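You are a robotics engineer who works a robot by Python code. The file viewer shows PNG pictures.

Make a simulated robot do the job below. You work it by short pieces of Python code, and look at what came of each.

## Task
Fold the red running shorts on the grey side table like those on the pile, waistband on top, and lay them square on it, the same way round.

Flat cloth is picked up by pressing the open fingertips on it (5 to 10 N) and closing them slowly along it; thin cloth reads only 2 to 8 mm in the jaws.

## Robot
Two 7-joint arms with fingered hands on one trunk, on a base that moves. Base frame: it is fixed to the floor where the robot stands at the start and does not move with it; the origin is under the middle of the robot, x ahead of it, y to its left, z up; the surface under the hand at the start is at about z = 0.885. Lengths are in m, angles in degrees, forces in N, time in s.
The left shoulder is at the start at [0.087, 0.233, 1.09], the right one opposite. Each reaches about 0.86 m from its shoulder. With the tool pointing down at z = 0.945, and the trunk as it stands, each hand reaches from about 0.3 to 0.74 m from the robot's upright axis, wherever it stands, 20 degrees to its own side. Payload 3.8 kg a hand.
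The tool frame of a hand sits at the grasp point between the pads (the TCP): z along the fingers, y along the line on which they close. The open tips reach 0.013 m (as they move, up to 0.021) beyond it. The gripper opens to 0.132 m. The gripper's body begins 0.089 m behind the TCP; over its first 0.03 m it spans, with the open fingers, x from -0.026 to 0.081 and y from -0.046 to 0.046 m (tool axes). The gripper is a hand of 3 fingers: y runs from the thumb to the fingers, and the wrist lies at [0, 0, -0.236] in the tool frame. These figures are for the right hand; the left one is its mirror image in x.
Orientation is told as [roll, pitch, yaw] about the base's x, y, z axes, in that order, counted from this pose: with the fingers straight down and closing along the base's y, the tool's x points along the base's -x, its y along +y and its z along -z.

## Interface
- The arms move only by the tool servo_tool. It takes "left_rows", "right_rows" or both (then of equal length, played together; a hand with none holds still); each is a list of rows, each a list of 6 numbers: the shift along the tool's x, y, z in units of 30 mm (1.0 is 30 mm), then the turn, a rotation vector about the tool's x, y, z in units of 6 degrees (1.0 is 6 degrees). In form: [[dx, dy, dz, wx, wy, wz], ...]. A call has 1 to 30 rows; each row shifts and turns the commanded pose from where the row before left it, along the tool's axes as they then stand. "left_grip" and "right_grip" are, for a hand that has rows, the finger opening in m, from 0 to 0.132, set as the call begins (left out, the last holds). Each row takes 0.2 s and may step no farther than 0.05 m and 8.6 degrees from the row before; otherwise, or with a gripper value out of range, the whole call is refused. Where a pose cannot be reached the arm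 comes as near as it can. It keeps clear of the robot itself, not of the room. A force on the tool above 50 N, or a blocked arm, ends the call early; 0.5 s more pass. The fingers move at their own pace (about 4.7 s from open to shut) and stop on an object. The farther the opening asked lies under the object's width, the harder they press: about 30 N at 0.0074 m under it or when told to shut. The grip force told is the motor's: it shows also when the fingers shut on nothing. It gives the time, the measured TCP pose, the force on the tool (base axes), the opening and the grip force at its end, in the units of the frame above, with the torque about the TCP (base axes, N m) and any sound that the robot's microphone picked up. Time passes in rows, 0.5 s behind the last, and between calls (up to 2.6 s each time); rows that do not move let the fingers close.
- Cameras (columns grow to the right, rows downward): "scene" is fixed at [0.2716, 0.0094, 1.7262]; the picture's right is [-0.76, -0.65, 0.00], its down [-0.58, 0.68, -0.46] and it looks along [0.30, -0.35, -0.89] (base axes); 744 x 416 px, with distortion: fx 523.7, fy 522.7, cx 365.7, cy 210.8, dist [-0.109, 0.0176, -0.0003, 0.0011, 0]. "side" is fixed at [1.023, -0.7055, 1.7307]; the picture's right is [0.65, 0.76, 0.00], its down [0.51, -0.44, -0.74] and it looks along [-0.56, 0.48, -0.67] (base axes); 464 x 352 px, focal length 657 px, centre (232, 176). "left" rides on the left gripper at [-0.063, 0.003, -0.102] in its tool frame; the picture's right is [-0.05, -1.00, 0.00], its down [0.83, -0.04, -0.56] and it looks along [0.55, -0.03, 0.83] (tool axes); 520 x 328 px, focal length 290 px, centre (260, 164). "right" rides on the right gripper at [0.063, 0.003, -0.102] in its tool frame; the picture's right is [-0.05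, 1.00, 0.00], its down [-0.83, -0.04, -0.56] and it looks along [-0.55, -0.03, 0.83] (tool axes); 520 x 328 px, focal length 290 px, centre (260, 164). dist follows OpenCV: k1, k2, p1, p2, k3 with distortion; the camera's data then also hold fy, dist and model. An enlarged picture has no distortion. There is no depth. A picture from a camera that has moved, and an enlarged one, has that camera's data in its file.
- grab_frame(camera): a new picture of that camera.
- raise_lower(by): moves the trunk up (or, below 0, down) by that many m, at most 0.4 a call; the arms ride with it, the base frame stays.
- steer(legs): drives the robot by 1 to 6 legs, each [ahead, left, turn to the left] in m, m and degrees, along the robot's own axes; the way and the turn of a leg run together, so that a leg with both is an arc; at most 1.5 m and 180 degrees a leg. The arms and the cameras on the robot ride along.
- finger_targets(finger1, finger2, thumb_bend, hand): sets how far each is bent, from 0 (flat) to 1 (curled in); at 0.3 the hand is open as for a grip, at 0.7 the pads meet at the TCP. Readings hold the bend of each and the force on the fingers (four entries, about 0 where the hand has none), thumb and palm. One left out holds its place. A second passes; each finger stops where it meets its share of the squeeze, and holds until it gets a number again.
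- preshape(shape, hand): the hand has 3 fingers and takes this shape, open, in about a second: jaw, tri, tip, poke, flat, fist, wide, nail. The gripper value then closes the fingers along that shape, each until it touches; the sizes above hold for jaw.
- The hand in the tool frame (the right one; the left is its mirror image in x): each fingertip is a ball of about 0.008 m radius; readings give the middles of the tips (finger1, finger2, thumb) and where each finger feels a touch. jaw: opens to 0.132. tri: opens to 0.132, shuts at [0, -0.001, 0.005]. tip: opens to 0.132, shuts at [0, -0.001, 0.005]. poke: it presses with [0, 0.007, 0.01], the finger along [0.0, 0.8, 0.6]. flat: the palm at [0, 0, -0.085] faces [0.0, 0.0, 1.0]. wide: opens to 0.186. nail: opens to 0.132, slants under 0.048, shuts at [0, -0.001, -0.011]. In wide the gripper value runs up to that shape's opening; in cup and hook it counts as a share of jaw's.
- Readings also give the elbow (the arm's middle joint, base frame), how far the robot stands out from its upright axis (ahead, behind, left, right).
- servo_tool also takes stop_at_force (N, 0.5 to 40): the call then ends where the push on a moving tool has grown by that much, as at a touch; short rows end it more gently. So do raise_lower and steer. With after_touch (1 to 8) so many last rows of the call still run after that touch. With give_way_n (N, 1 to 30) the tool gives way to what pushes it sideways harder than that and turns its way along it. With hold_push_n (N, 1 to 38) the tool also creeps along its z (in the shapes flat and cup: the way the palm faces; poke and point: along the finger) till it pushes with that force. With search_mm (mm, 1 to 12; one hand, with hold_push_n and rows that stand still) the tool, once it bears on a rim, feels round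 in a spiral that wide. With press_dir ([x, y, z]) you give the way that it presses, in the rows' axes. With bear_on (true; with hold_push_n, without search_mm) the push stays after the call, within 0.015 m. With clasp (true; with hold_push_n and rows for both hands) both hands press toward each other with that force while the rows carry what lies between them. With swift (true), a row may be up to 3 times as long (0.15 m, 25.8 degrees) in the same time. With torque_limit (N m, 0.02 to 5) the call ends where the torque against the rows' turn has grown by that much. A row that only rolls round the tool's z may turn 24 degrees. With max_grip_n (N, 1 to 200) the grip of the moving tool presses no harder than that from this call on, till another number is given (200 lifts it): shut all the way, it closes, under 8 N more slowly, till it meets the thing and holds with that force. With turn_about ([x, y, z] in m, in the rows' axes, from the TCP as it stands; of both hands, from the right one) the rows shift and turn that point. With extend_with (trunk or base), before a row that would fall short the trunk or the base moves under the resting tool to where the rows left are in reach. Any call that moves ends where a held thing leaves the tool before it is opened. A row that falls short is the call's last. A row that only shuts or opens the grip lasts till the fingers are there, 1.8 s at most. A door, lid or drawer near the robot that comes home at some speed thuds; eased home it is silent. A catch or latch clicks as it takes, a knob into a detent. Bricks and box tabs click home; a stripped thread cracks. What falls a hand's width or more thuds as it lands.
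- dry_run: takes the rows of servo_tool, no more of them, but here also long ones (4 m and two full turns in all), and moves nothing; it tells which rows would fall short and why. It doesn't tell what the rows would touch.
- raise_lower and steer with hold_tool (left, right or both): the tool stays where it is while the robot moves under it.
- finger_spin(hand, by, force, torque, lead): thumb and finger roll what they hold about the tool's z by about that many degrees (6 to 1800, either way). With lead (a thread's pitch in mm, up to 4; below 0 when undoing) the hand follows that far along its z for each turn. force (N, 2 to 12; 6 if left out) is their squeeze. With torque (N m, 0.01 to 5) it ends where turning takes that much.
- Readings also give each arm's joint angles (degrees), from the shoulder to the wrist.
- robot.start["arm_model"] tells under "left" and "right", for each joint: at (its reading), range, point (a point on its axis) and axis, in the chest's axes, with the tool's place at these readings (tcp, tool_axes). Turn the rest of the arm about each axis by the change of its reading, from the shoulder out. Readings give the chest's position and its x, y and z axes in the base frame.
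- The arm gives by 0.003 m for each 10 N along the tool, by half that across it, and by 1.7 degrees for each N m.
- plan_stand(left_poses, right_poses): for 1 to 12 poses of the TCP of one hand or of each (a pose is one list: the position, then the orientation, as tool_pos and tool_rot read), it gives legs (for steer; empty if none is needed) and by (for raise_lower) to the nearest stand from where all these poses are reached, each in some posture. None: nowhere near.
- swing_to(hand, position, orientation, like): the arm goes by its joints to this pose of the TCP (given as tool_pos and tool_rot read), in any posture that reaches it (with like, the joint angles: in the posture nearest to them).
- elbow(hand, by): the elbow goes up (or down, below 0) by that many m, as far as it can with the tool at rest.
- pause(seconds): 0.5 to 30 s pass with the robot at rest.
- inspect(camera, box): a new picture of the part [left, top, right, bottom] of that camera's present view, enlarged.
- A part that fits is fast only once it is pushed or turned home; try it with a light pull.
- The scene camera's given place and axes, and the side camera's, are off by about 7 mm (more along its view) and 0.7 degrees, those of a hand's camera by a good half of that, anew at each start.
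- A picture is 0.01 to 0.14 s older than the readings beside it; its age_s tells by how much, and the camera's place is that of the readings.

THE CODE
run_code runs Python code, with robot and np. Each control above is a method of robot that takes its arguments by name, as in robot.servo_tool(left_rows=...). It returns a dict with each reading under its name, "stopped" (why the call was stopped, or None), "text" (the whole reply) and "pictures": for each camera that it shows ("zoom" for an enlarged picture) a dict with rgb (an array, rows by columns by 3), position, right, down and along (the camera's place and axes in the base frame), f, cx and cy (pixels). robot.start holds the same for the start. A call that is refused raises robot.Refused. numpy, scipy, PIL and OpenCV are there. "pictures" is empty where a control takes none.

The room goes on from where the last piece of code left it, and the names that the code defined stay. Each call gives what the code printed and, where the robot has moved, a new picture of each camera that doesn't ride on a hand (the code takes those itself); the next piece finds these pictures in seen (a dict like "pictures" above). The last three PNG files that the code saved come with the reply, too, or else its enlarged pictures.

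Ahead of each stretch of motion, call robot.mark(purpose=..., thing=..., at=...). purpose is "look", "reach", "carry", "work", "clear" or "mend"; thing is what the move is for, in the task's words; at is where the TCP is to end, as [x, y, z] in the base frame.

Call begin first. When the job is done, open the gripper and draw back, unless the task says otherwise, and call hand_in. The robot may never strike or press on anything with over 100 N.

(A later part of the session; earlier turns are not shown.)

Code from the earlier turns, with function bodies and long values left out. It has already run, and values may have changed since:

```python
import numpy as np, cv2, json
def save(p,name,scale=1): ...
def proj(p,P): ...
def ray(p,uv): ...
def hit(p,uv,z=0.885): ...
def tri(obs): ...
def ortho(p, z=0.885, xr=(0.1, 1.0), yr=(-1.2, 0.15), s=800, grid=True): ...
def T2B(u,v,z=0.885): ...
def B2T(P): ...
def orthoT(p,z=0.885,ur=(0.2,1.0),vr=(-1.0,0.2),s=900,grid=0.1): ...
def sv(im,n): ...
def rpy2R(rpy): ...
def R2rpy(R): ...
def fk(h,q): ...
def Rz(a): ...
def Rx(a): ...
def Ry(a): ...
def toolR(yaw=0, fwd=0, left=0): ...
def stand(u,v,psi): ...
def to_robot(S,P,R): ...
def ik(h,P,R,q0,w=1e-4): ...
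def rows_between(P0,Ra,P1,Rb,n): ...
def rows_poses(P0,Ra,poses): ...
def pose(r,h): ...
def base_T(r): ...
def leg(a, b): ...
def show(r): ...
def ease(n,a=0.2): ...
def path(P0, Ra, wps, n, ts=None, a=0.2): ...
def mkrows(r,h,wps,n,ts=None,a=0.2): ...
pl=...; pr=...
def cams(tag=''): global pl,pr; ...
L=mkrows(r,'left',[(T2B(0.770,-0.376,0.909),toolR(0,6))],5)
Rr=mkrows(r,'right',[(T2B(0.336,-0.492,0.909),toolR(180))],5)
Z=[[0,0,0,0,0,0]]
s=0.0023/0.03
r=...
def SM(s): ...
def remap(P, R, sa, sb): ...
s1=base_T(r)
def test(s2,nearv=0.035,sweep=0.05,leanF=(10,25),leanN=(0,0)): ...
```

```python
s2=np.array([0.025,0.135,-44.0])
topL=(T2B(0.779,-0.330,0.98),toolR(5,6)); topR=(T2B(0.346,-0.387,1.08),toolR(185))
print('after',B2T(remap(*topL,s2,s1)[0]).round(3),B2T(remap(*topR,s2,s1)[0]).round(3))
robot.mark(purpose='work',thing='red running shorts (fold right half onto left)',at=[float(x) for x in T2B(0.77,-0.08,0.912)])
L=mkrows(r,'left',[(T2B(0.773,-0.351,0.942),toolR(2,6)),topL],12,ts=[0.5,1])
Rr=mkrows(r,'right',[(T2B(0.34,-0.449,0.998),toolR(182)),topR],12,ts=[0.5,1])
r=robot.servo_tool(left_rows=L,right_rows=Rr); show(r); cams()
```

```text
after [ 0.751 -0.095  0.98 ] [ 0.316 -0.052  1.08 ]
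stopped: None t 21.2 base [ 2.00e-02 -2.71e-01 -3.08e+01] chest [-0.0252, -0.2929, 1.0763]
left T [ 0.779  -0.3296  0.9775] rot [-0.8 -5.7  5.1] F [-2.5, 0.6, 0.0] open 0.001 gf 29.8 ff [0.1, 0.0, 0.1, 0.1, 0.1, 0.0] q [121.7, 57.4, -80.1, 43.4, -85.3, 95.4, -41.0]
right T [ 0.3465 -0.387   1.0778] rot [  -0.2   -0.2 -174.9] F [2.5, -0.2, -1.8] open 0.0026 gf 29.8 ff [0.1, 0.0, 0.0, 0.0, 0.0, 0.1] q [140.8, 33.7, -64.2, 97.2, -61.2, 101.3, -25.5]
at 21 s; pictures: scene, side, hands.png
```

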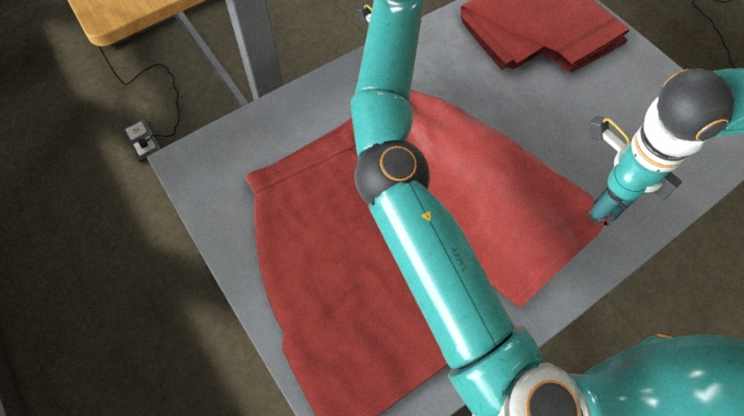

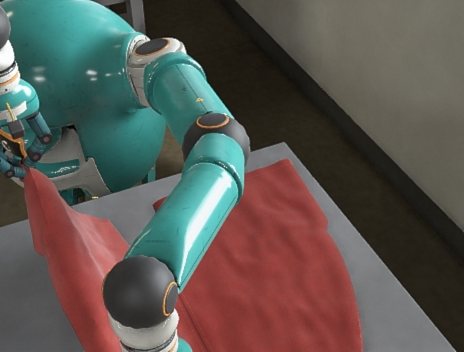

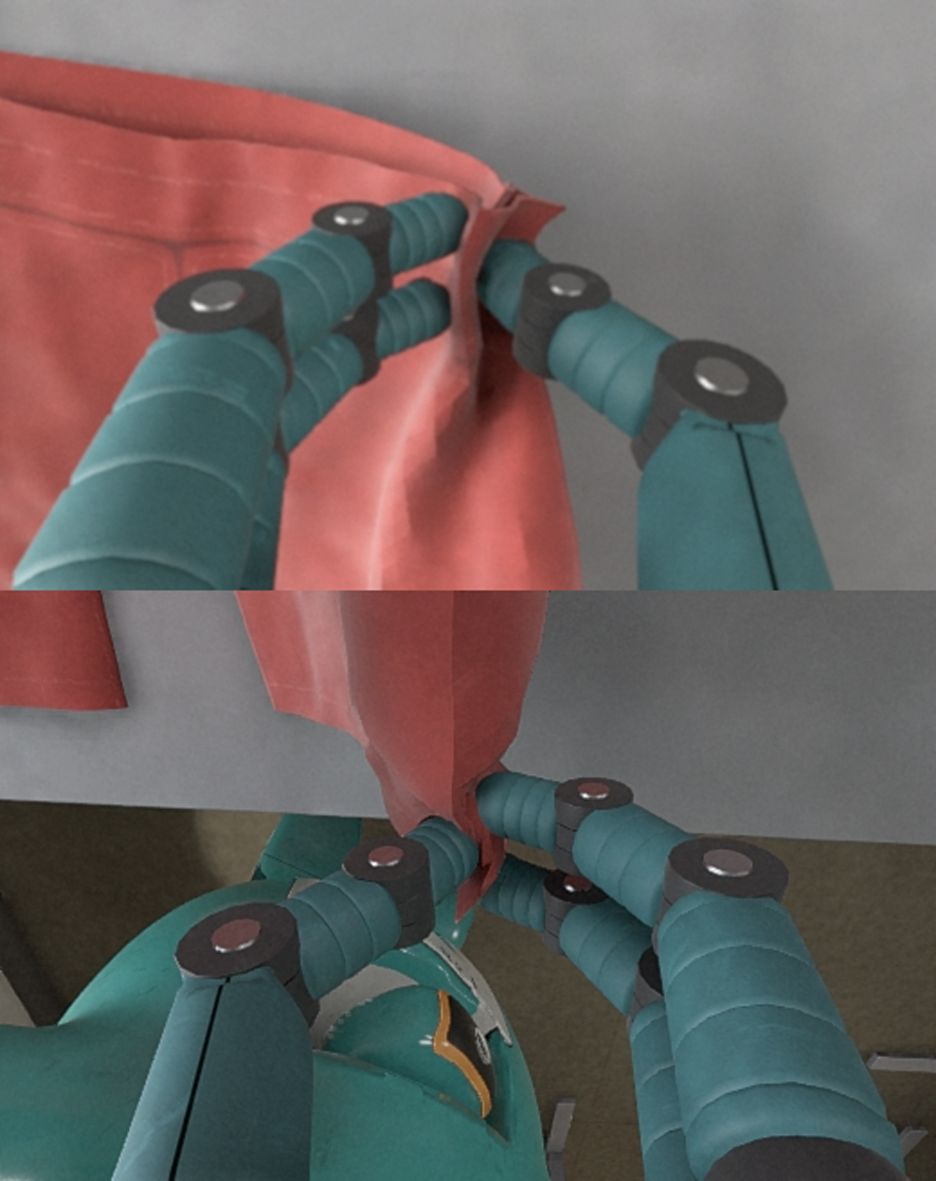

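```python
a=base_T(r); lg=leg(a,s2); print(lg)
r=robot.steer(legs=[lg]); show(r); cams()
```

```text
[-0.24313307078650392, 0.32674851972204383, -13.200000000000003]
stopped: None t 25.0 base [ 2.20e-02  1.37e-01 -4.40e+01] chest [0.0757, 0.0918, 1.0762]
left T [ 0.7488 -0.0965  0.977 ] rot [-0.7 -5.7 -8.1] F [-1.9, 0.7, 0.4] open 0.001 gf 29.7 ff [0.0, 0.0, 0.0, 0.1, 0.1, 0.0] q [121.6, 57.3, -80.1, 43.2, -85.4, 95.4, -41.1]
right T [ 0.3147 -0.0542  1.0774] rot [ -0.2  -0.2 172. ] F [2.2, -1.3, -0.9] open 0.0026 gf 29.9 ff [0.1, 0.0, 0.0, 0.0, 0.0, 0.0] q [140.7, 33.7, -64.3, 97.1, -61.3, 101.3, -25.5]
at 25 s; pictures: scene, side, hands.png
```

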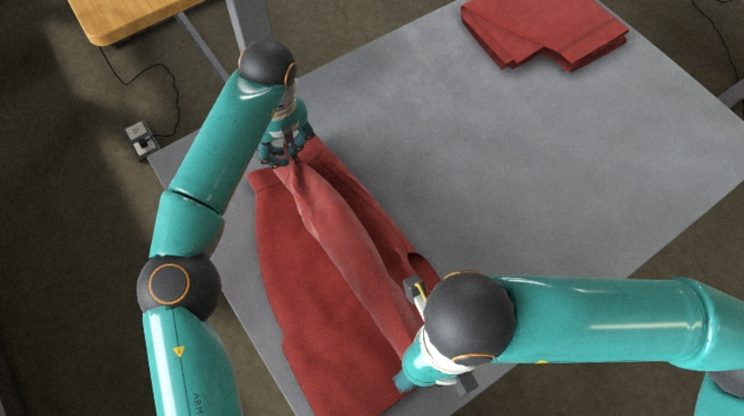

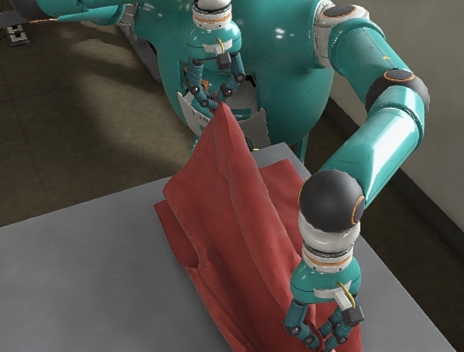

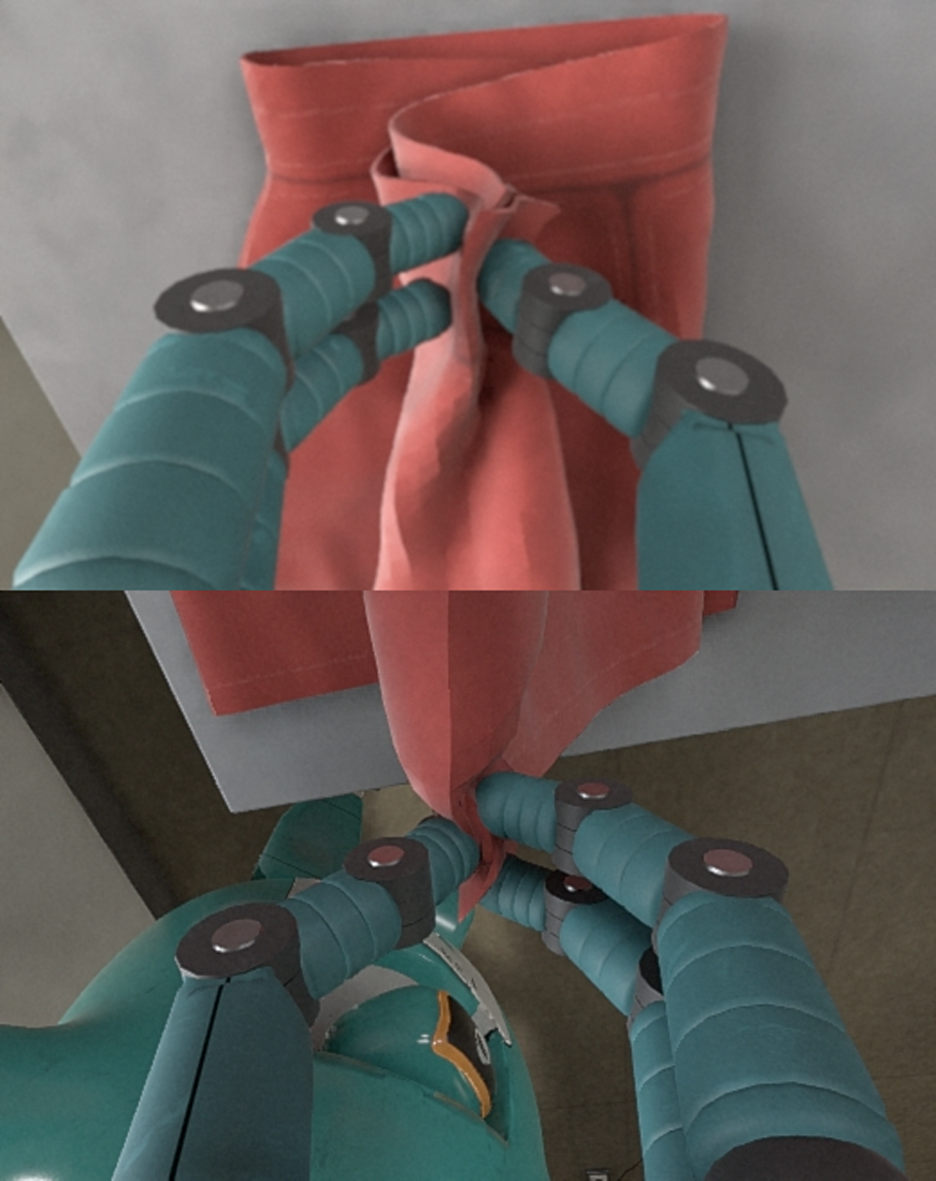

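```python
def zoom(cam,box,name=None,g=0.8,fx=1.5):
    z=robot.inspect(camera=cam,box=box)['pictures']['zoom']
    if name: sv(cv2.resize(np.clip((z['rgb']/255.)**g*255,0,255).astype(np.uint8),None,fx=fx,fy=fx,interpolation=cv2.INTER_CUBIC),name)
    return z
z1=zoom('side',[130,90,400,352],'o1.png',fx=2.2); z2=zoom('scene',[220,110,500,416],'o2.png',fx=2.2)
sv(orthoT(seen['scene'],z=0.892,ur=(0.2,0.9),vr=(-0.4,0.2),s=1300,grid=0.05),'o3.png')
print('L hem corner',B2T(hit(pr,(217/1.8,(714-590.4)/1.8),0.89)),'table corner',B2T(hit(pr,(231/1.8,(811-590.4)/1.8),0.885)),'waist L',B2T(hit(pl,(243/1.8,56/1.8),0.892)),'waist fold',B2T(hit(pl,(727/1.8,15/1.8),0.895)))
```

```text
L hem corner [0.32395815 0.08627068 0.89      ] table corner [0.26597307 0.107568   0.885     ] waist L [ 0.7975226  -0.02690388  0.892     ] waist fold [ 0.79490388 -0.18568043  0.895     ]
at 25 s; pictures: o1.png, o2.png, o3.png
```

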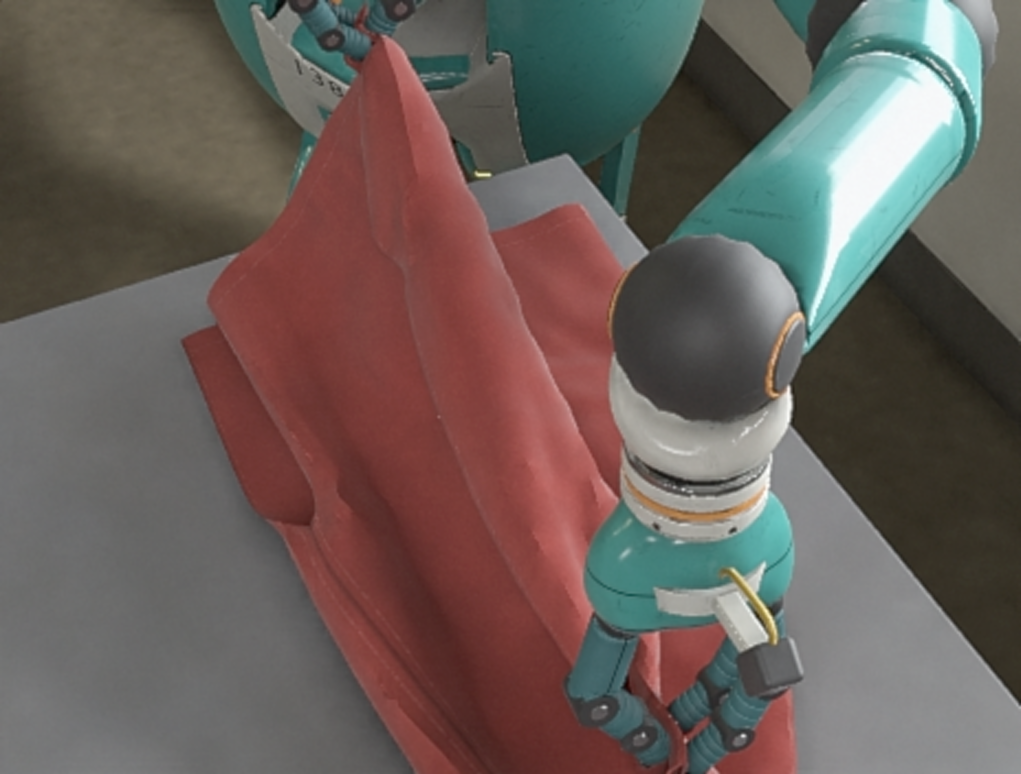

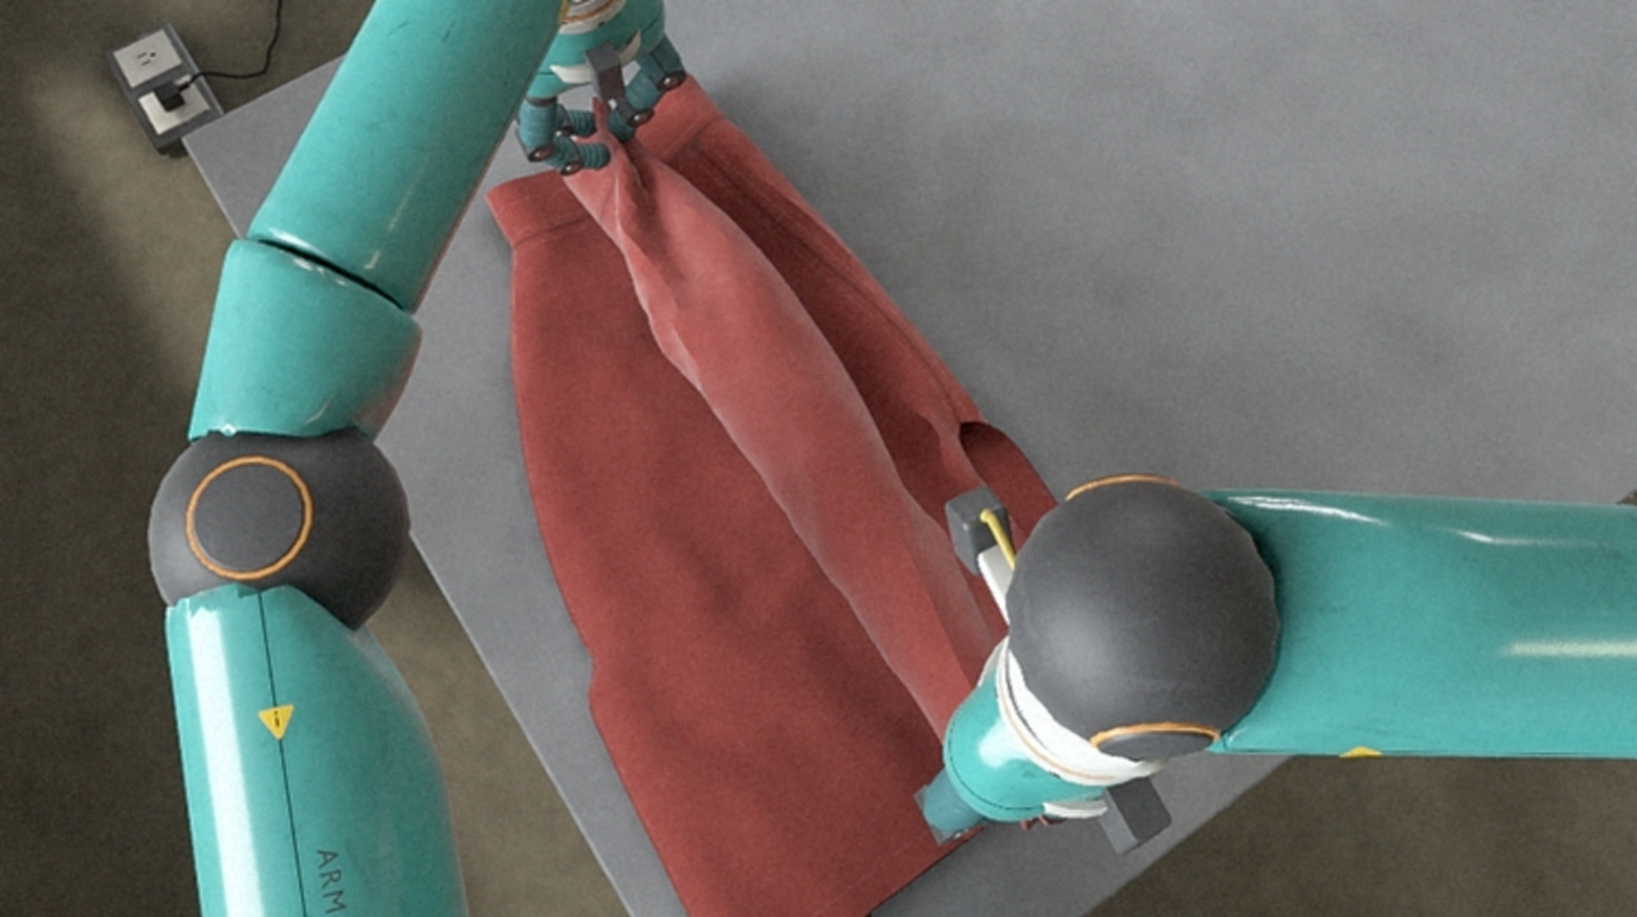

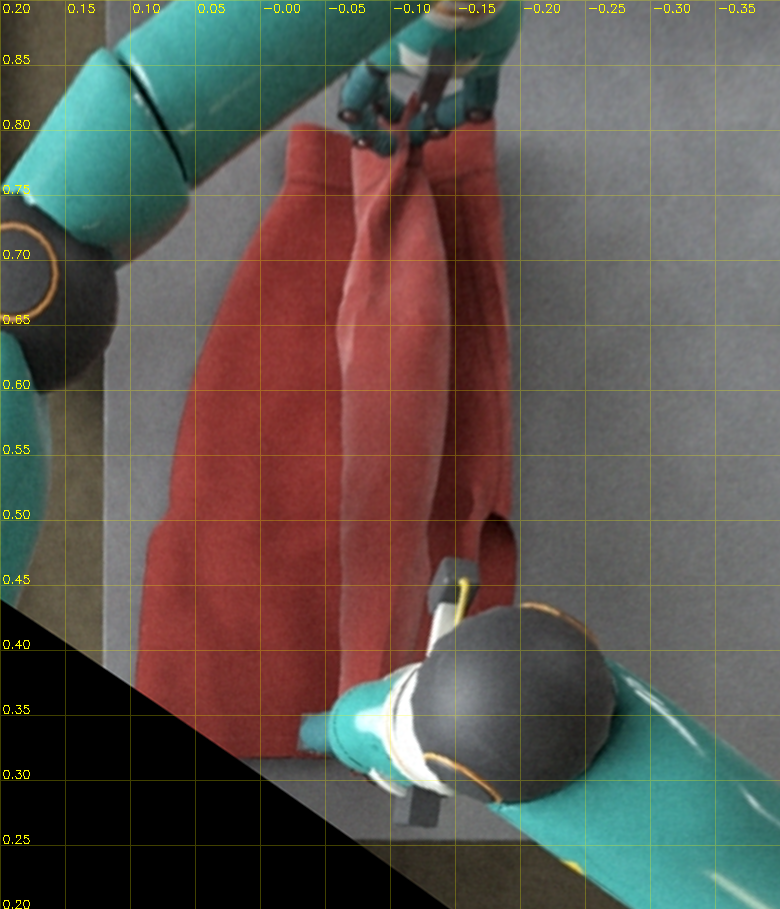

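```python
robot.mark(purpose='mend',thing='red running shorts (set the crease on the centre seam)',at=[float(x) for x in T2B(0.767,-0.215,1.005)])
L=mkrows(r,'left',[(T2B(0.760,-0.165,1.015),toolR(-3,11,18)),(T2B(0.767,-0.215,1.005),toolR(0,15,30))],12,ts=[0.6,1])
Rr=mkrows(r,'right',[(T2B(0.333,-0.115,1.115),toolR(177)),(T2B(0.342,-0.16,1.115),toolR(180))],12,ts=[0.6,1])
d=robot.dry_run(left_rows=L,right_rows=Rr); print(d['text'][:300])
if d['text'].startswith('every row is in reach'):
    r=robot.servo_tool(left_rows=L,right_rows=Rr); show(r); cams()
    sc=robot.grab_frame(camera='scene')['pictures']['scene']
    sv(orthoT(sc,z=0.892,ur=(0.2,0.9),vr=(-0.4,0.2),s=1300,grid=0.05),'o3.png')
    z1=zoom('side',[130,90,400,352],'o1.png',fx=2.2)
```

```text
every row is in reach
left fingertips at the last pose, as now bent (base frame): [[0.699, -0.406, 1.0], [0.676, -0.399, 0.995], [0.683, -0.417, 1.007]]
right fingertips at the last pose, as now bent (base frame): [[0.299, -0.254, 1.111], [0.276, -0.246, 1.111], [0.291, -0.236, 1.112]]
stopped: None t 28.2 base [ 2.20e-02  1.37e-01 -4.40e+01] chest [0.0757, 0.0928, 1.0771]
left T [ 0.7668 -0.2141  1.0056] rot [-30.8 -12.7   7.6] F [-1.2, 0.6, -0.3] open 0.0007 gf 29.7 ff [0.0, 0.0, 0.1, 0.0, 0.0, 0.0] q [117.9, 57.9, -73.0, 49.9, -86.3, 67.7, -22.6]
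right T [ 0.3425 -0.1595  1.1147] rot [-3.000e-01 -1.000e-01  1.796e+02] F [0.9, -0.8, -1.2] open 0.0026 gf 30.6 ff [0.1, 0.0, 0.0, 0.1, 0.0, 0.1] q [145.1, 42.5, -74.4, 84.1, -59.1, 103.5, -55.3]
at 29 s; pictures: scene, side, hands.png, o3.png, o1.png
```

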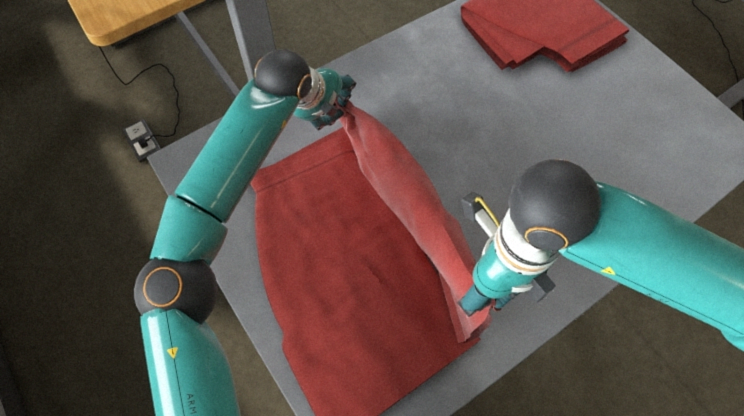

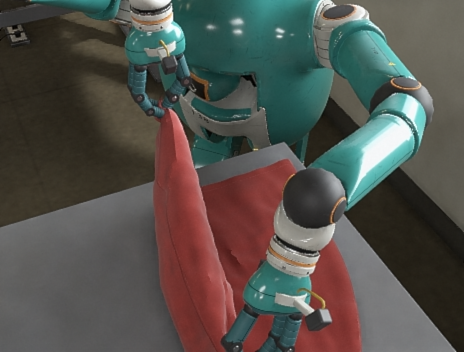

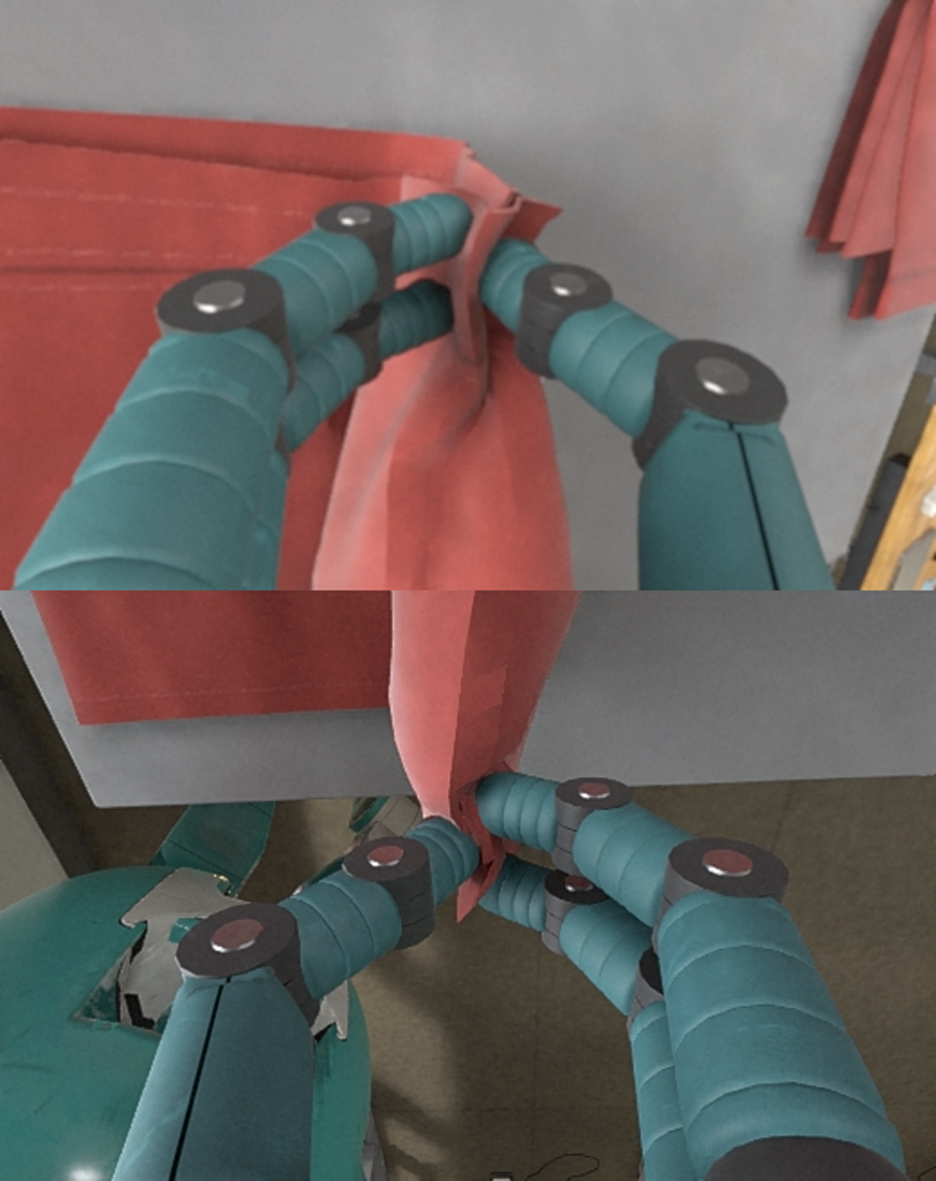

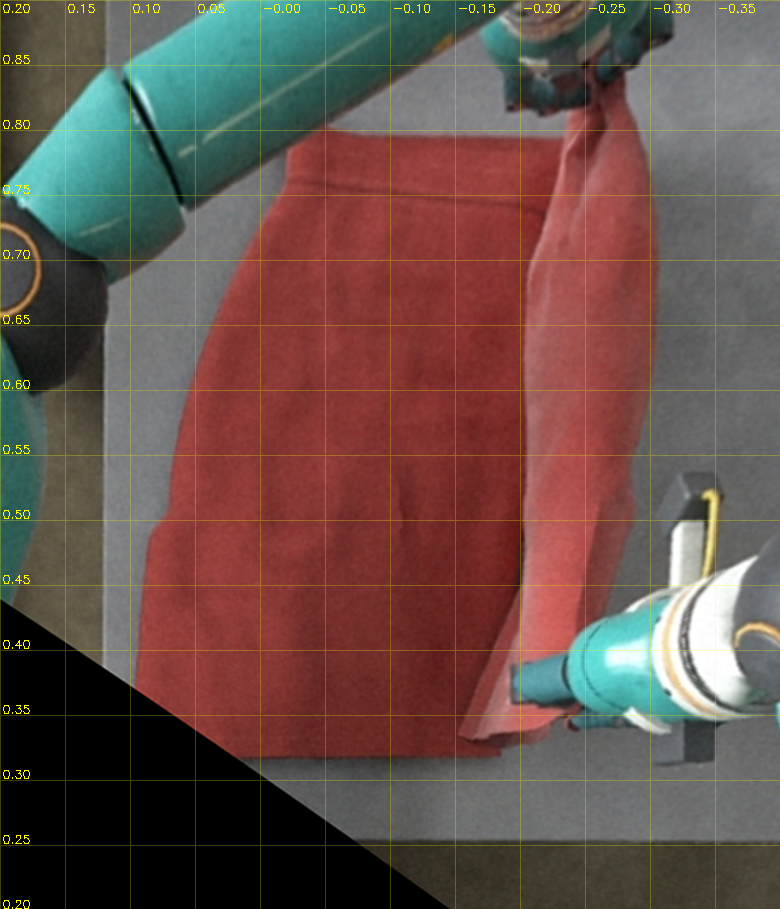

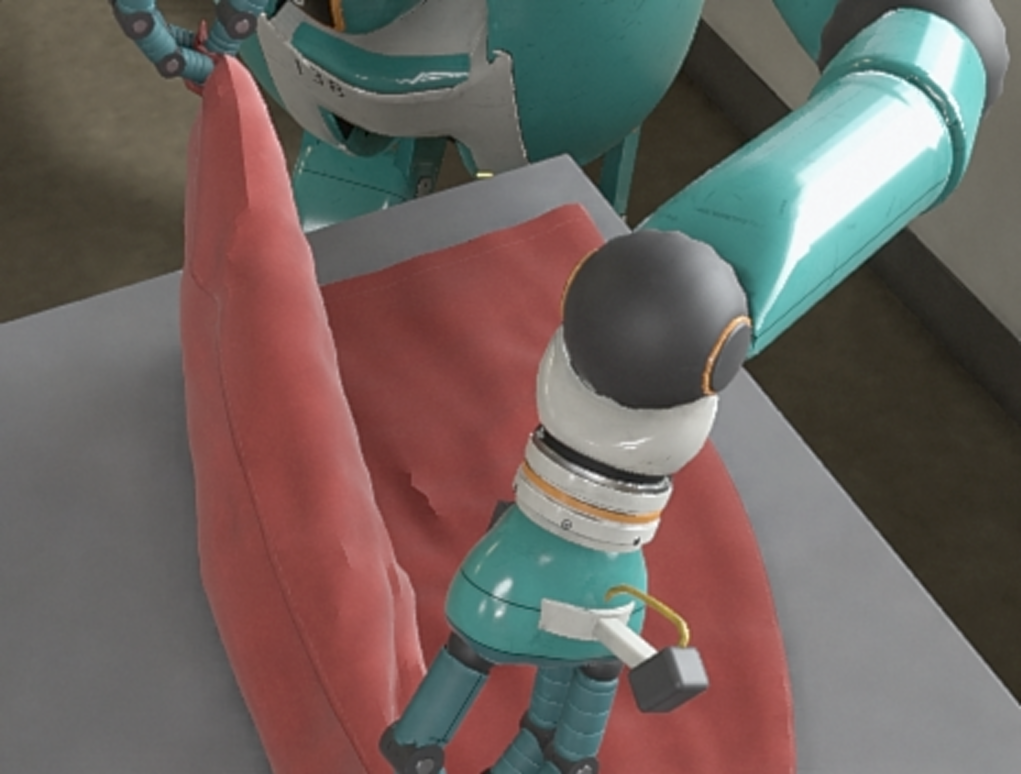

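```python
robot.mark(purpose='work',thing='red running shorts (fold right half onto left)',at=[float(x) for x in T2B(0.771,-0.125,0.922)])
L=mkrows(r,'left',[(T2B(0.769,-0.165,0.988),toolR(0,12,30)),(T2B(0.771,-0.125,0.922),toolR(0,8,30))],14,ts=[0.42,1])
Rr=mkrows(r,'right',[(T2B(0.342,-0.078,1.068),toolR(180,0,6)),(T2B(0.343,-0.012,0.925),toolR(180,0,15))],14,ts=[0.42,1])
d=robot.dry_run(left_rows=L,right_rows=Rr); print(d['text'][:300])
if d['text'].startswith('every row is in reach'):
    r=robot.servo_tool(left_rows=L,right_rows=Rr); show(r); cams()
    sc=robot.grab_frame(camera='scene')['pictures']['scene']
    sv(orthoT(sc,z=0.897,ur=(0.2,0.9),vr=(-0.4,0.2),s=1300,grid=0.05),'o3.png')
    z1=zoom('side',[130,90,400,352],'o1.png',fx=2.2)
```

```text
every row is in reach
left fingertips at the last pose, as now bent (base frame): [[0.726, -0.322, 0.915], [0.703, -0.314, 0.913], [0.71, -0.333, 0.923]]
right fingertips at the last pose, as now bent (base frame): [[0.336, -0.113, 0.923], [0.313, -0.106, 0.923], [0.328, -0.095, 0.92]]
stopped: None t 32.5 base [ 2.20e-02  1.37e-01 -4.40e+01] chest [0.0761, 0.0924, 1.0757]
left T [ 0.7717 -0.1249  0.9212] rot [-30.2  -7.5   4. ] F [-1.8, 1.3, -0.1] open 0.0007 gf 29.7 ff [0.0, 0.0, 0.0, 0.0, 0.1, 0.0] q [104.0, 72.4, -69.5, 65.5, -78.9, 62.3, -28.1]
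right T [ 0.3424 -0.0124  0.9243] rot [  15.4    0.2 -179.6] F [1.6, -1.0, -1.1] open 0.0029 gf 30.3 ff [0.0, 0.0, 0.0, 0.1, 0.0, 0.1] q [144.5, 16.2, -86.6, 99.1, -72.7, 87.3, -24.5]
at 33 s; pictures: scene, side, hands.png, o3.png, o1.png
```

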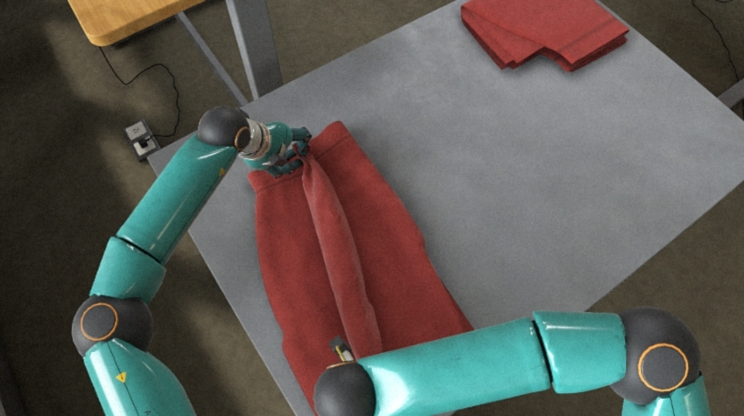

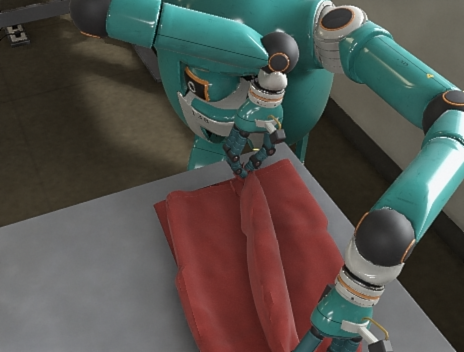

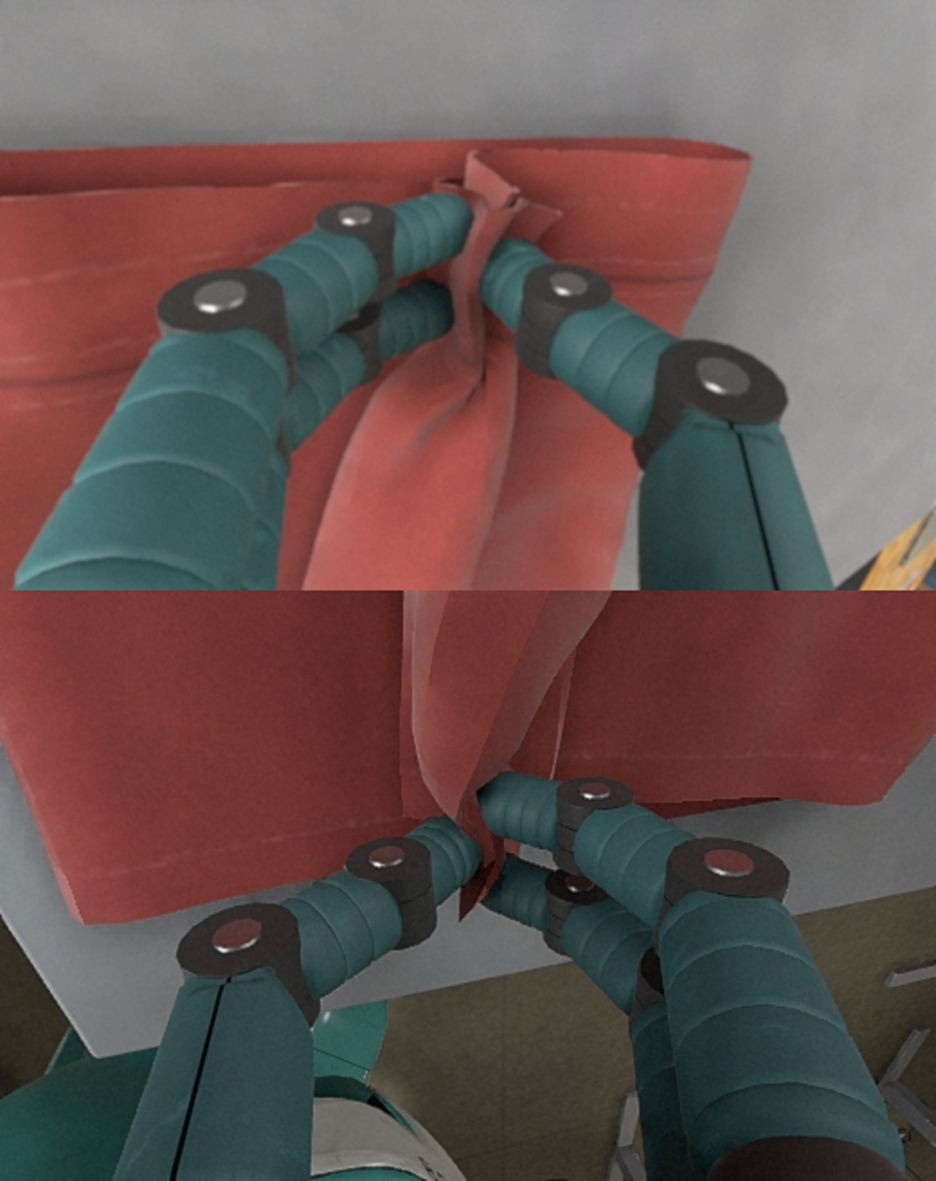

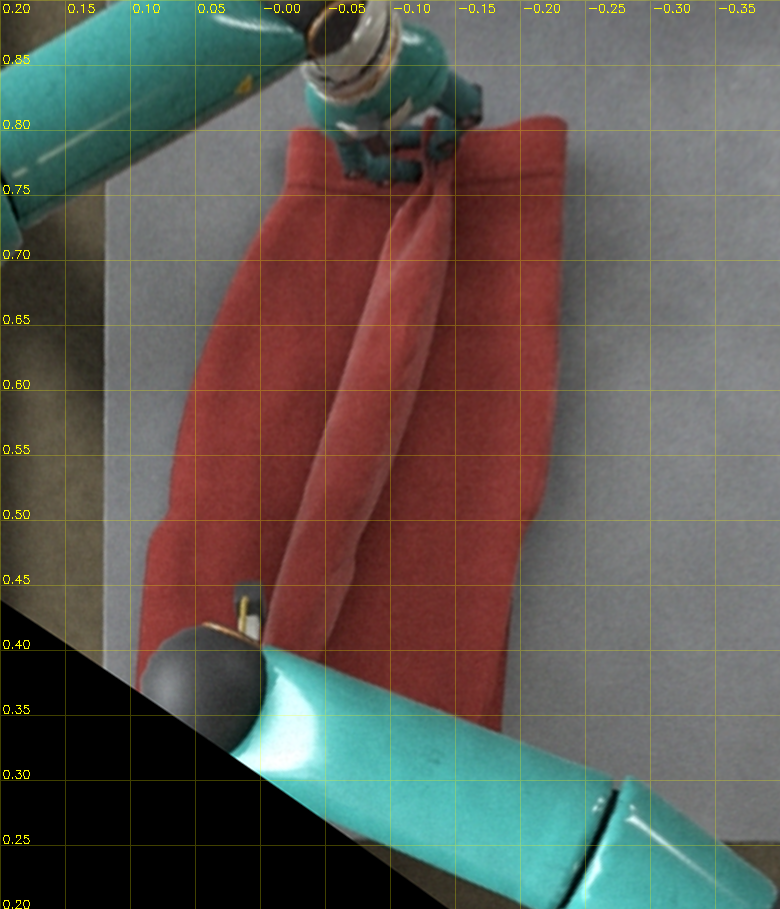

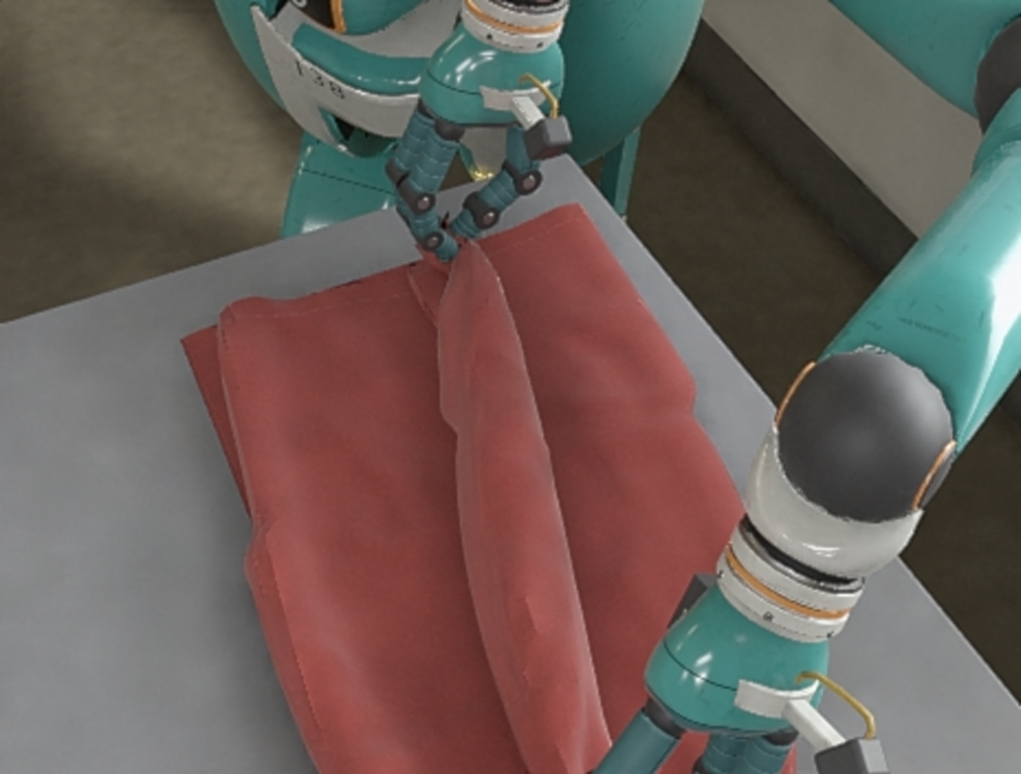

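```python
robot.mark(purpose='clear',thing='red running shorts',at=[float(x) for x in T2B(0.771,-0.10,0.965)])
L=Z*3+mkrows(r,'left',[(T2B(0.771,-0.10,0.965),toolR(0,8,15))],8)
Rr=Z*3+mkrows(r,'right',[(T2B(0.346,0.008,0.965),toolR(180,0,5))],8)
r=robot.servo_tool(left_rows=L,right_rows=Rr,left_grip=0.06,right_grip=0.06); show(r); cams()
def views(z=0.897,box=[130,90,400,352],ur=(0.2,0.9),vr=(-0.4,0.2)):
    global sc,z1
    sc=robot.grab_frame(camera='scene')['pictures']['scene']
    sv(orthoT(sc,z=z,ur=ur,vr=vr,s=1300,grid=0.05),'o3.png')
    z1=zoom('side',box,'o1.png',fx=2.2)
views()
```

```text
stopped: None t 36.3 base [ 2.20e-02  1.37e-01 -4.40e+01] chest [0.076, 0.0925, 1.0767]
left T [ 0.771  -0.1003  0.9656] rot [-15.3  -7.3   2. ] F [-0.1, 0.0, -0.2] open 0.0605 gf 0.2 ff [0.0, 0.1, 0.1, 0.0, 0.1, 0.1] q [115.0, 66.4, -73.8, 54.2, -83.0, 82.2, -30.4]
right T [0.3464 0.0076 0.9651] rot [  5.1  -0.3 180. ] F [-0.1, 0.2, -0.7] open 0.0605 gf 0.0 ff [0.0, 0.1, 0.0, 0.0, 0.0, 0.0] q [143.7, 20.2, -80.6, 96.8, -66.9, 86.1, -28.5]
at 36 s; pictures: scene, side, hands.png, o3.png, o1.png
```

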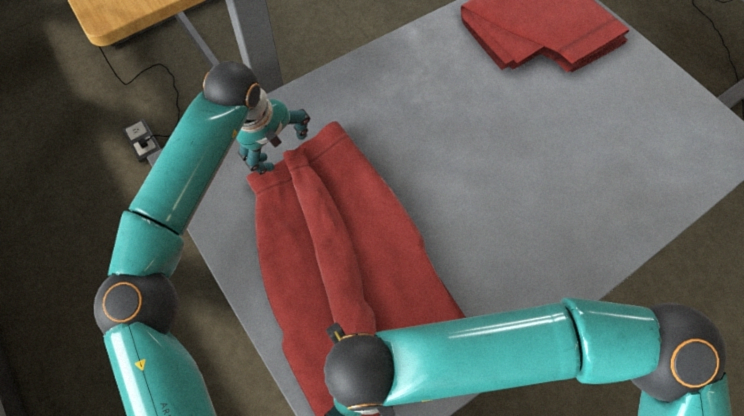

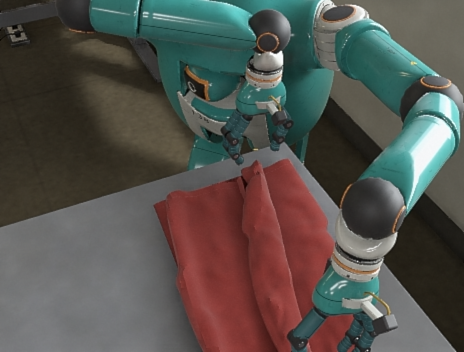

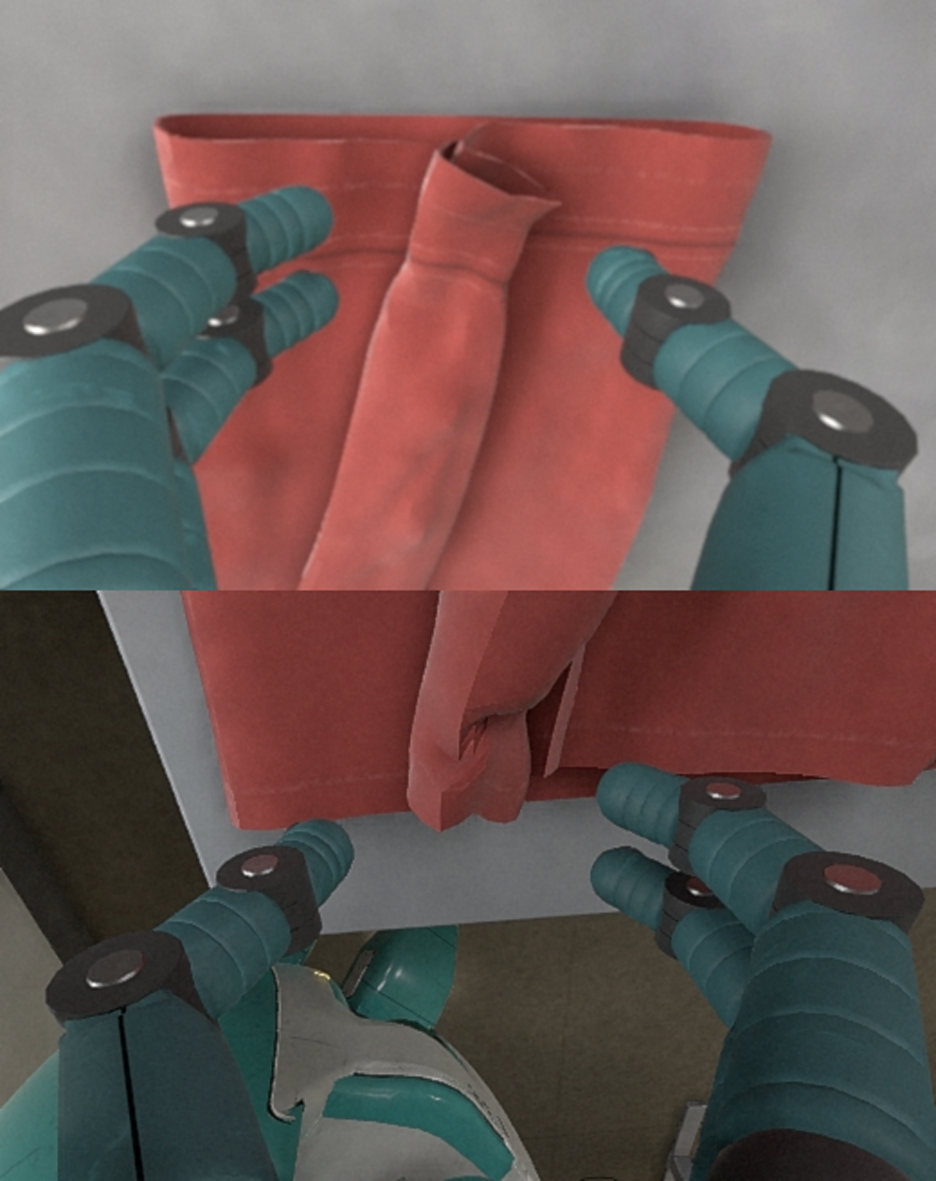

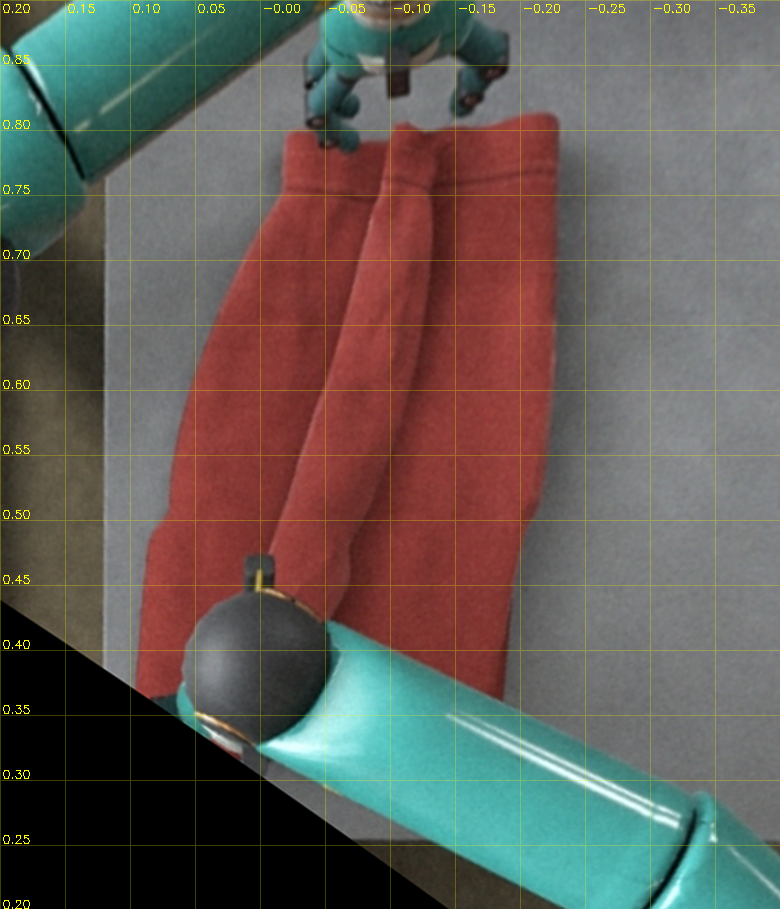

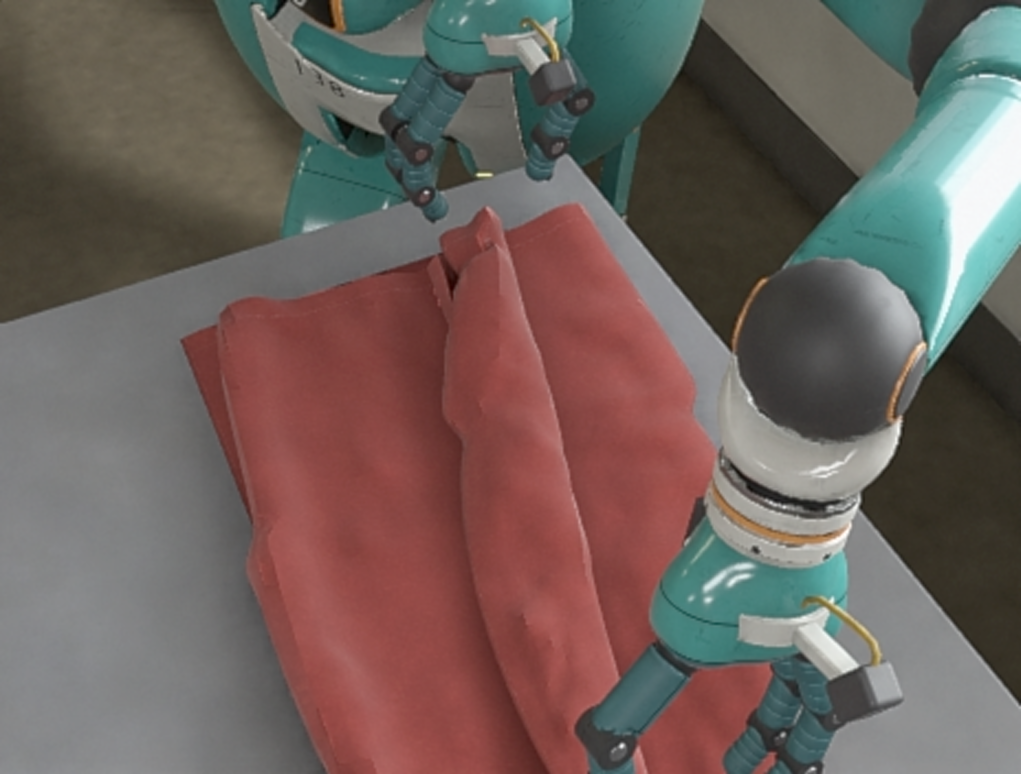

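```python
def zoomc(cam,box,name,fx=1.5,lo=1,hi=99.5):
    z=robot.inspect(camera=cam,box=box)['pictures']['zoom']
    im=z['rgb'].astype(float); R_=im[...,0]; a,b=np.percentile(R_,[lo,hi])
    g=np.clip((im-a*0.8)/(b-a*0.8),0,1); g[...,1:]=np.clip(im[...,1:]/b,0,1)
    sv(cv2.resize((g*255).astype(np.uint8),None,fx=fx,fy=fx,interpolation=cv2.INTER_CUBIC),name); return z
za=zoomc('right',[170,0,400,150],'o1.png',2.4)
zb=zoomc('side',[215,150,305,250],'o2.png',2.6)
zc=zoomc('left',[190,40,360,200],'o3.png',2.4)
```

```text
at 36 s; pictures: o1.png, o2.png, o3.png
```

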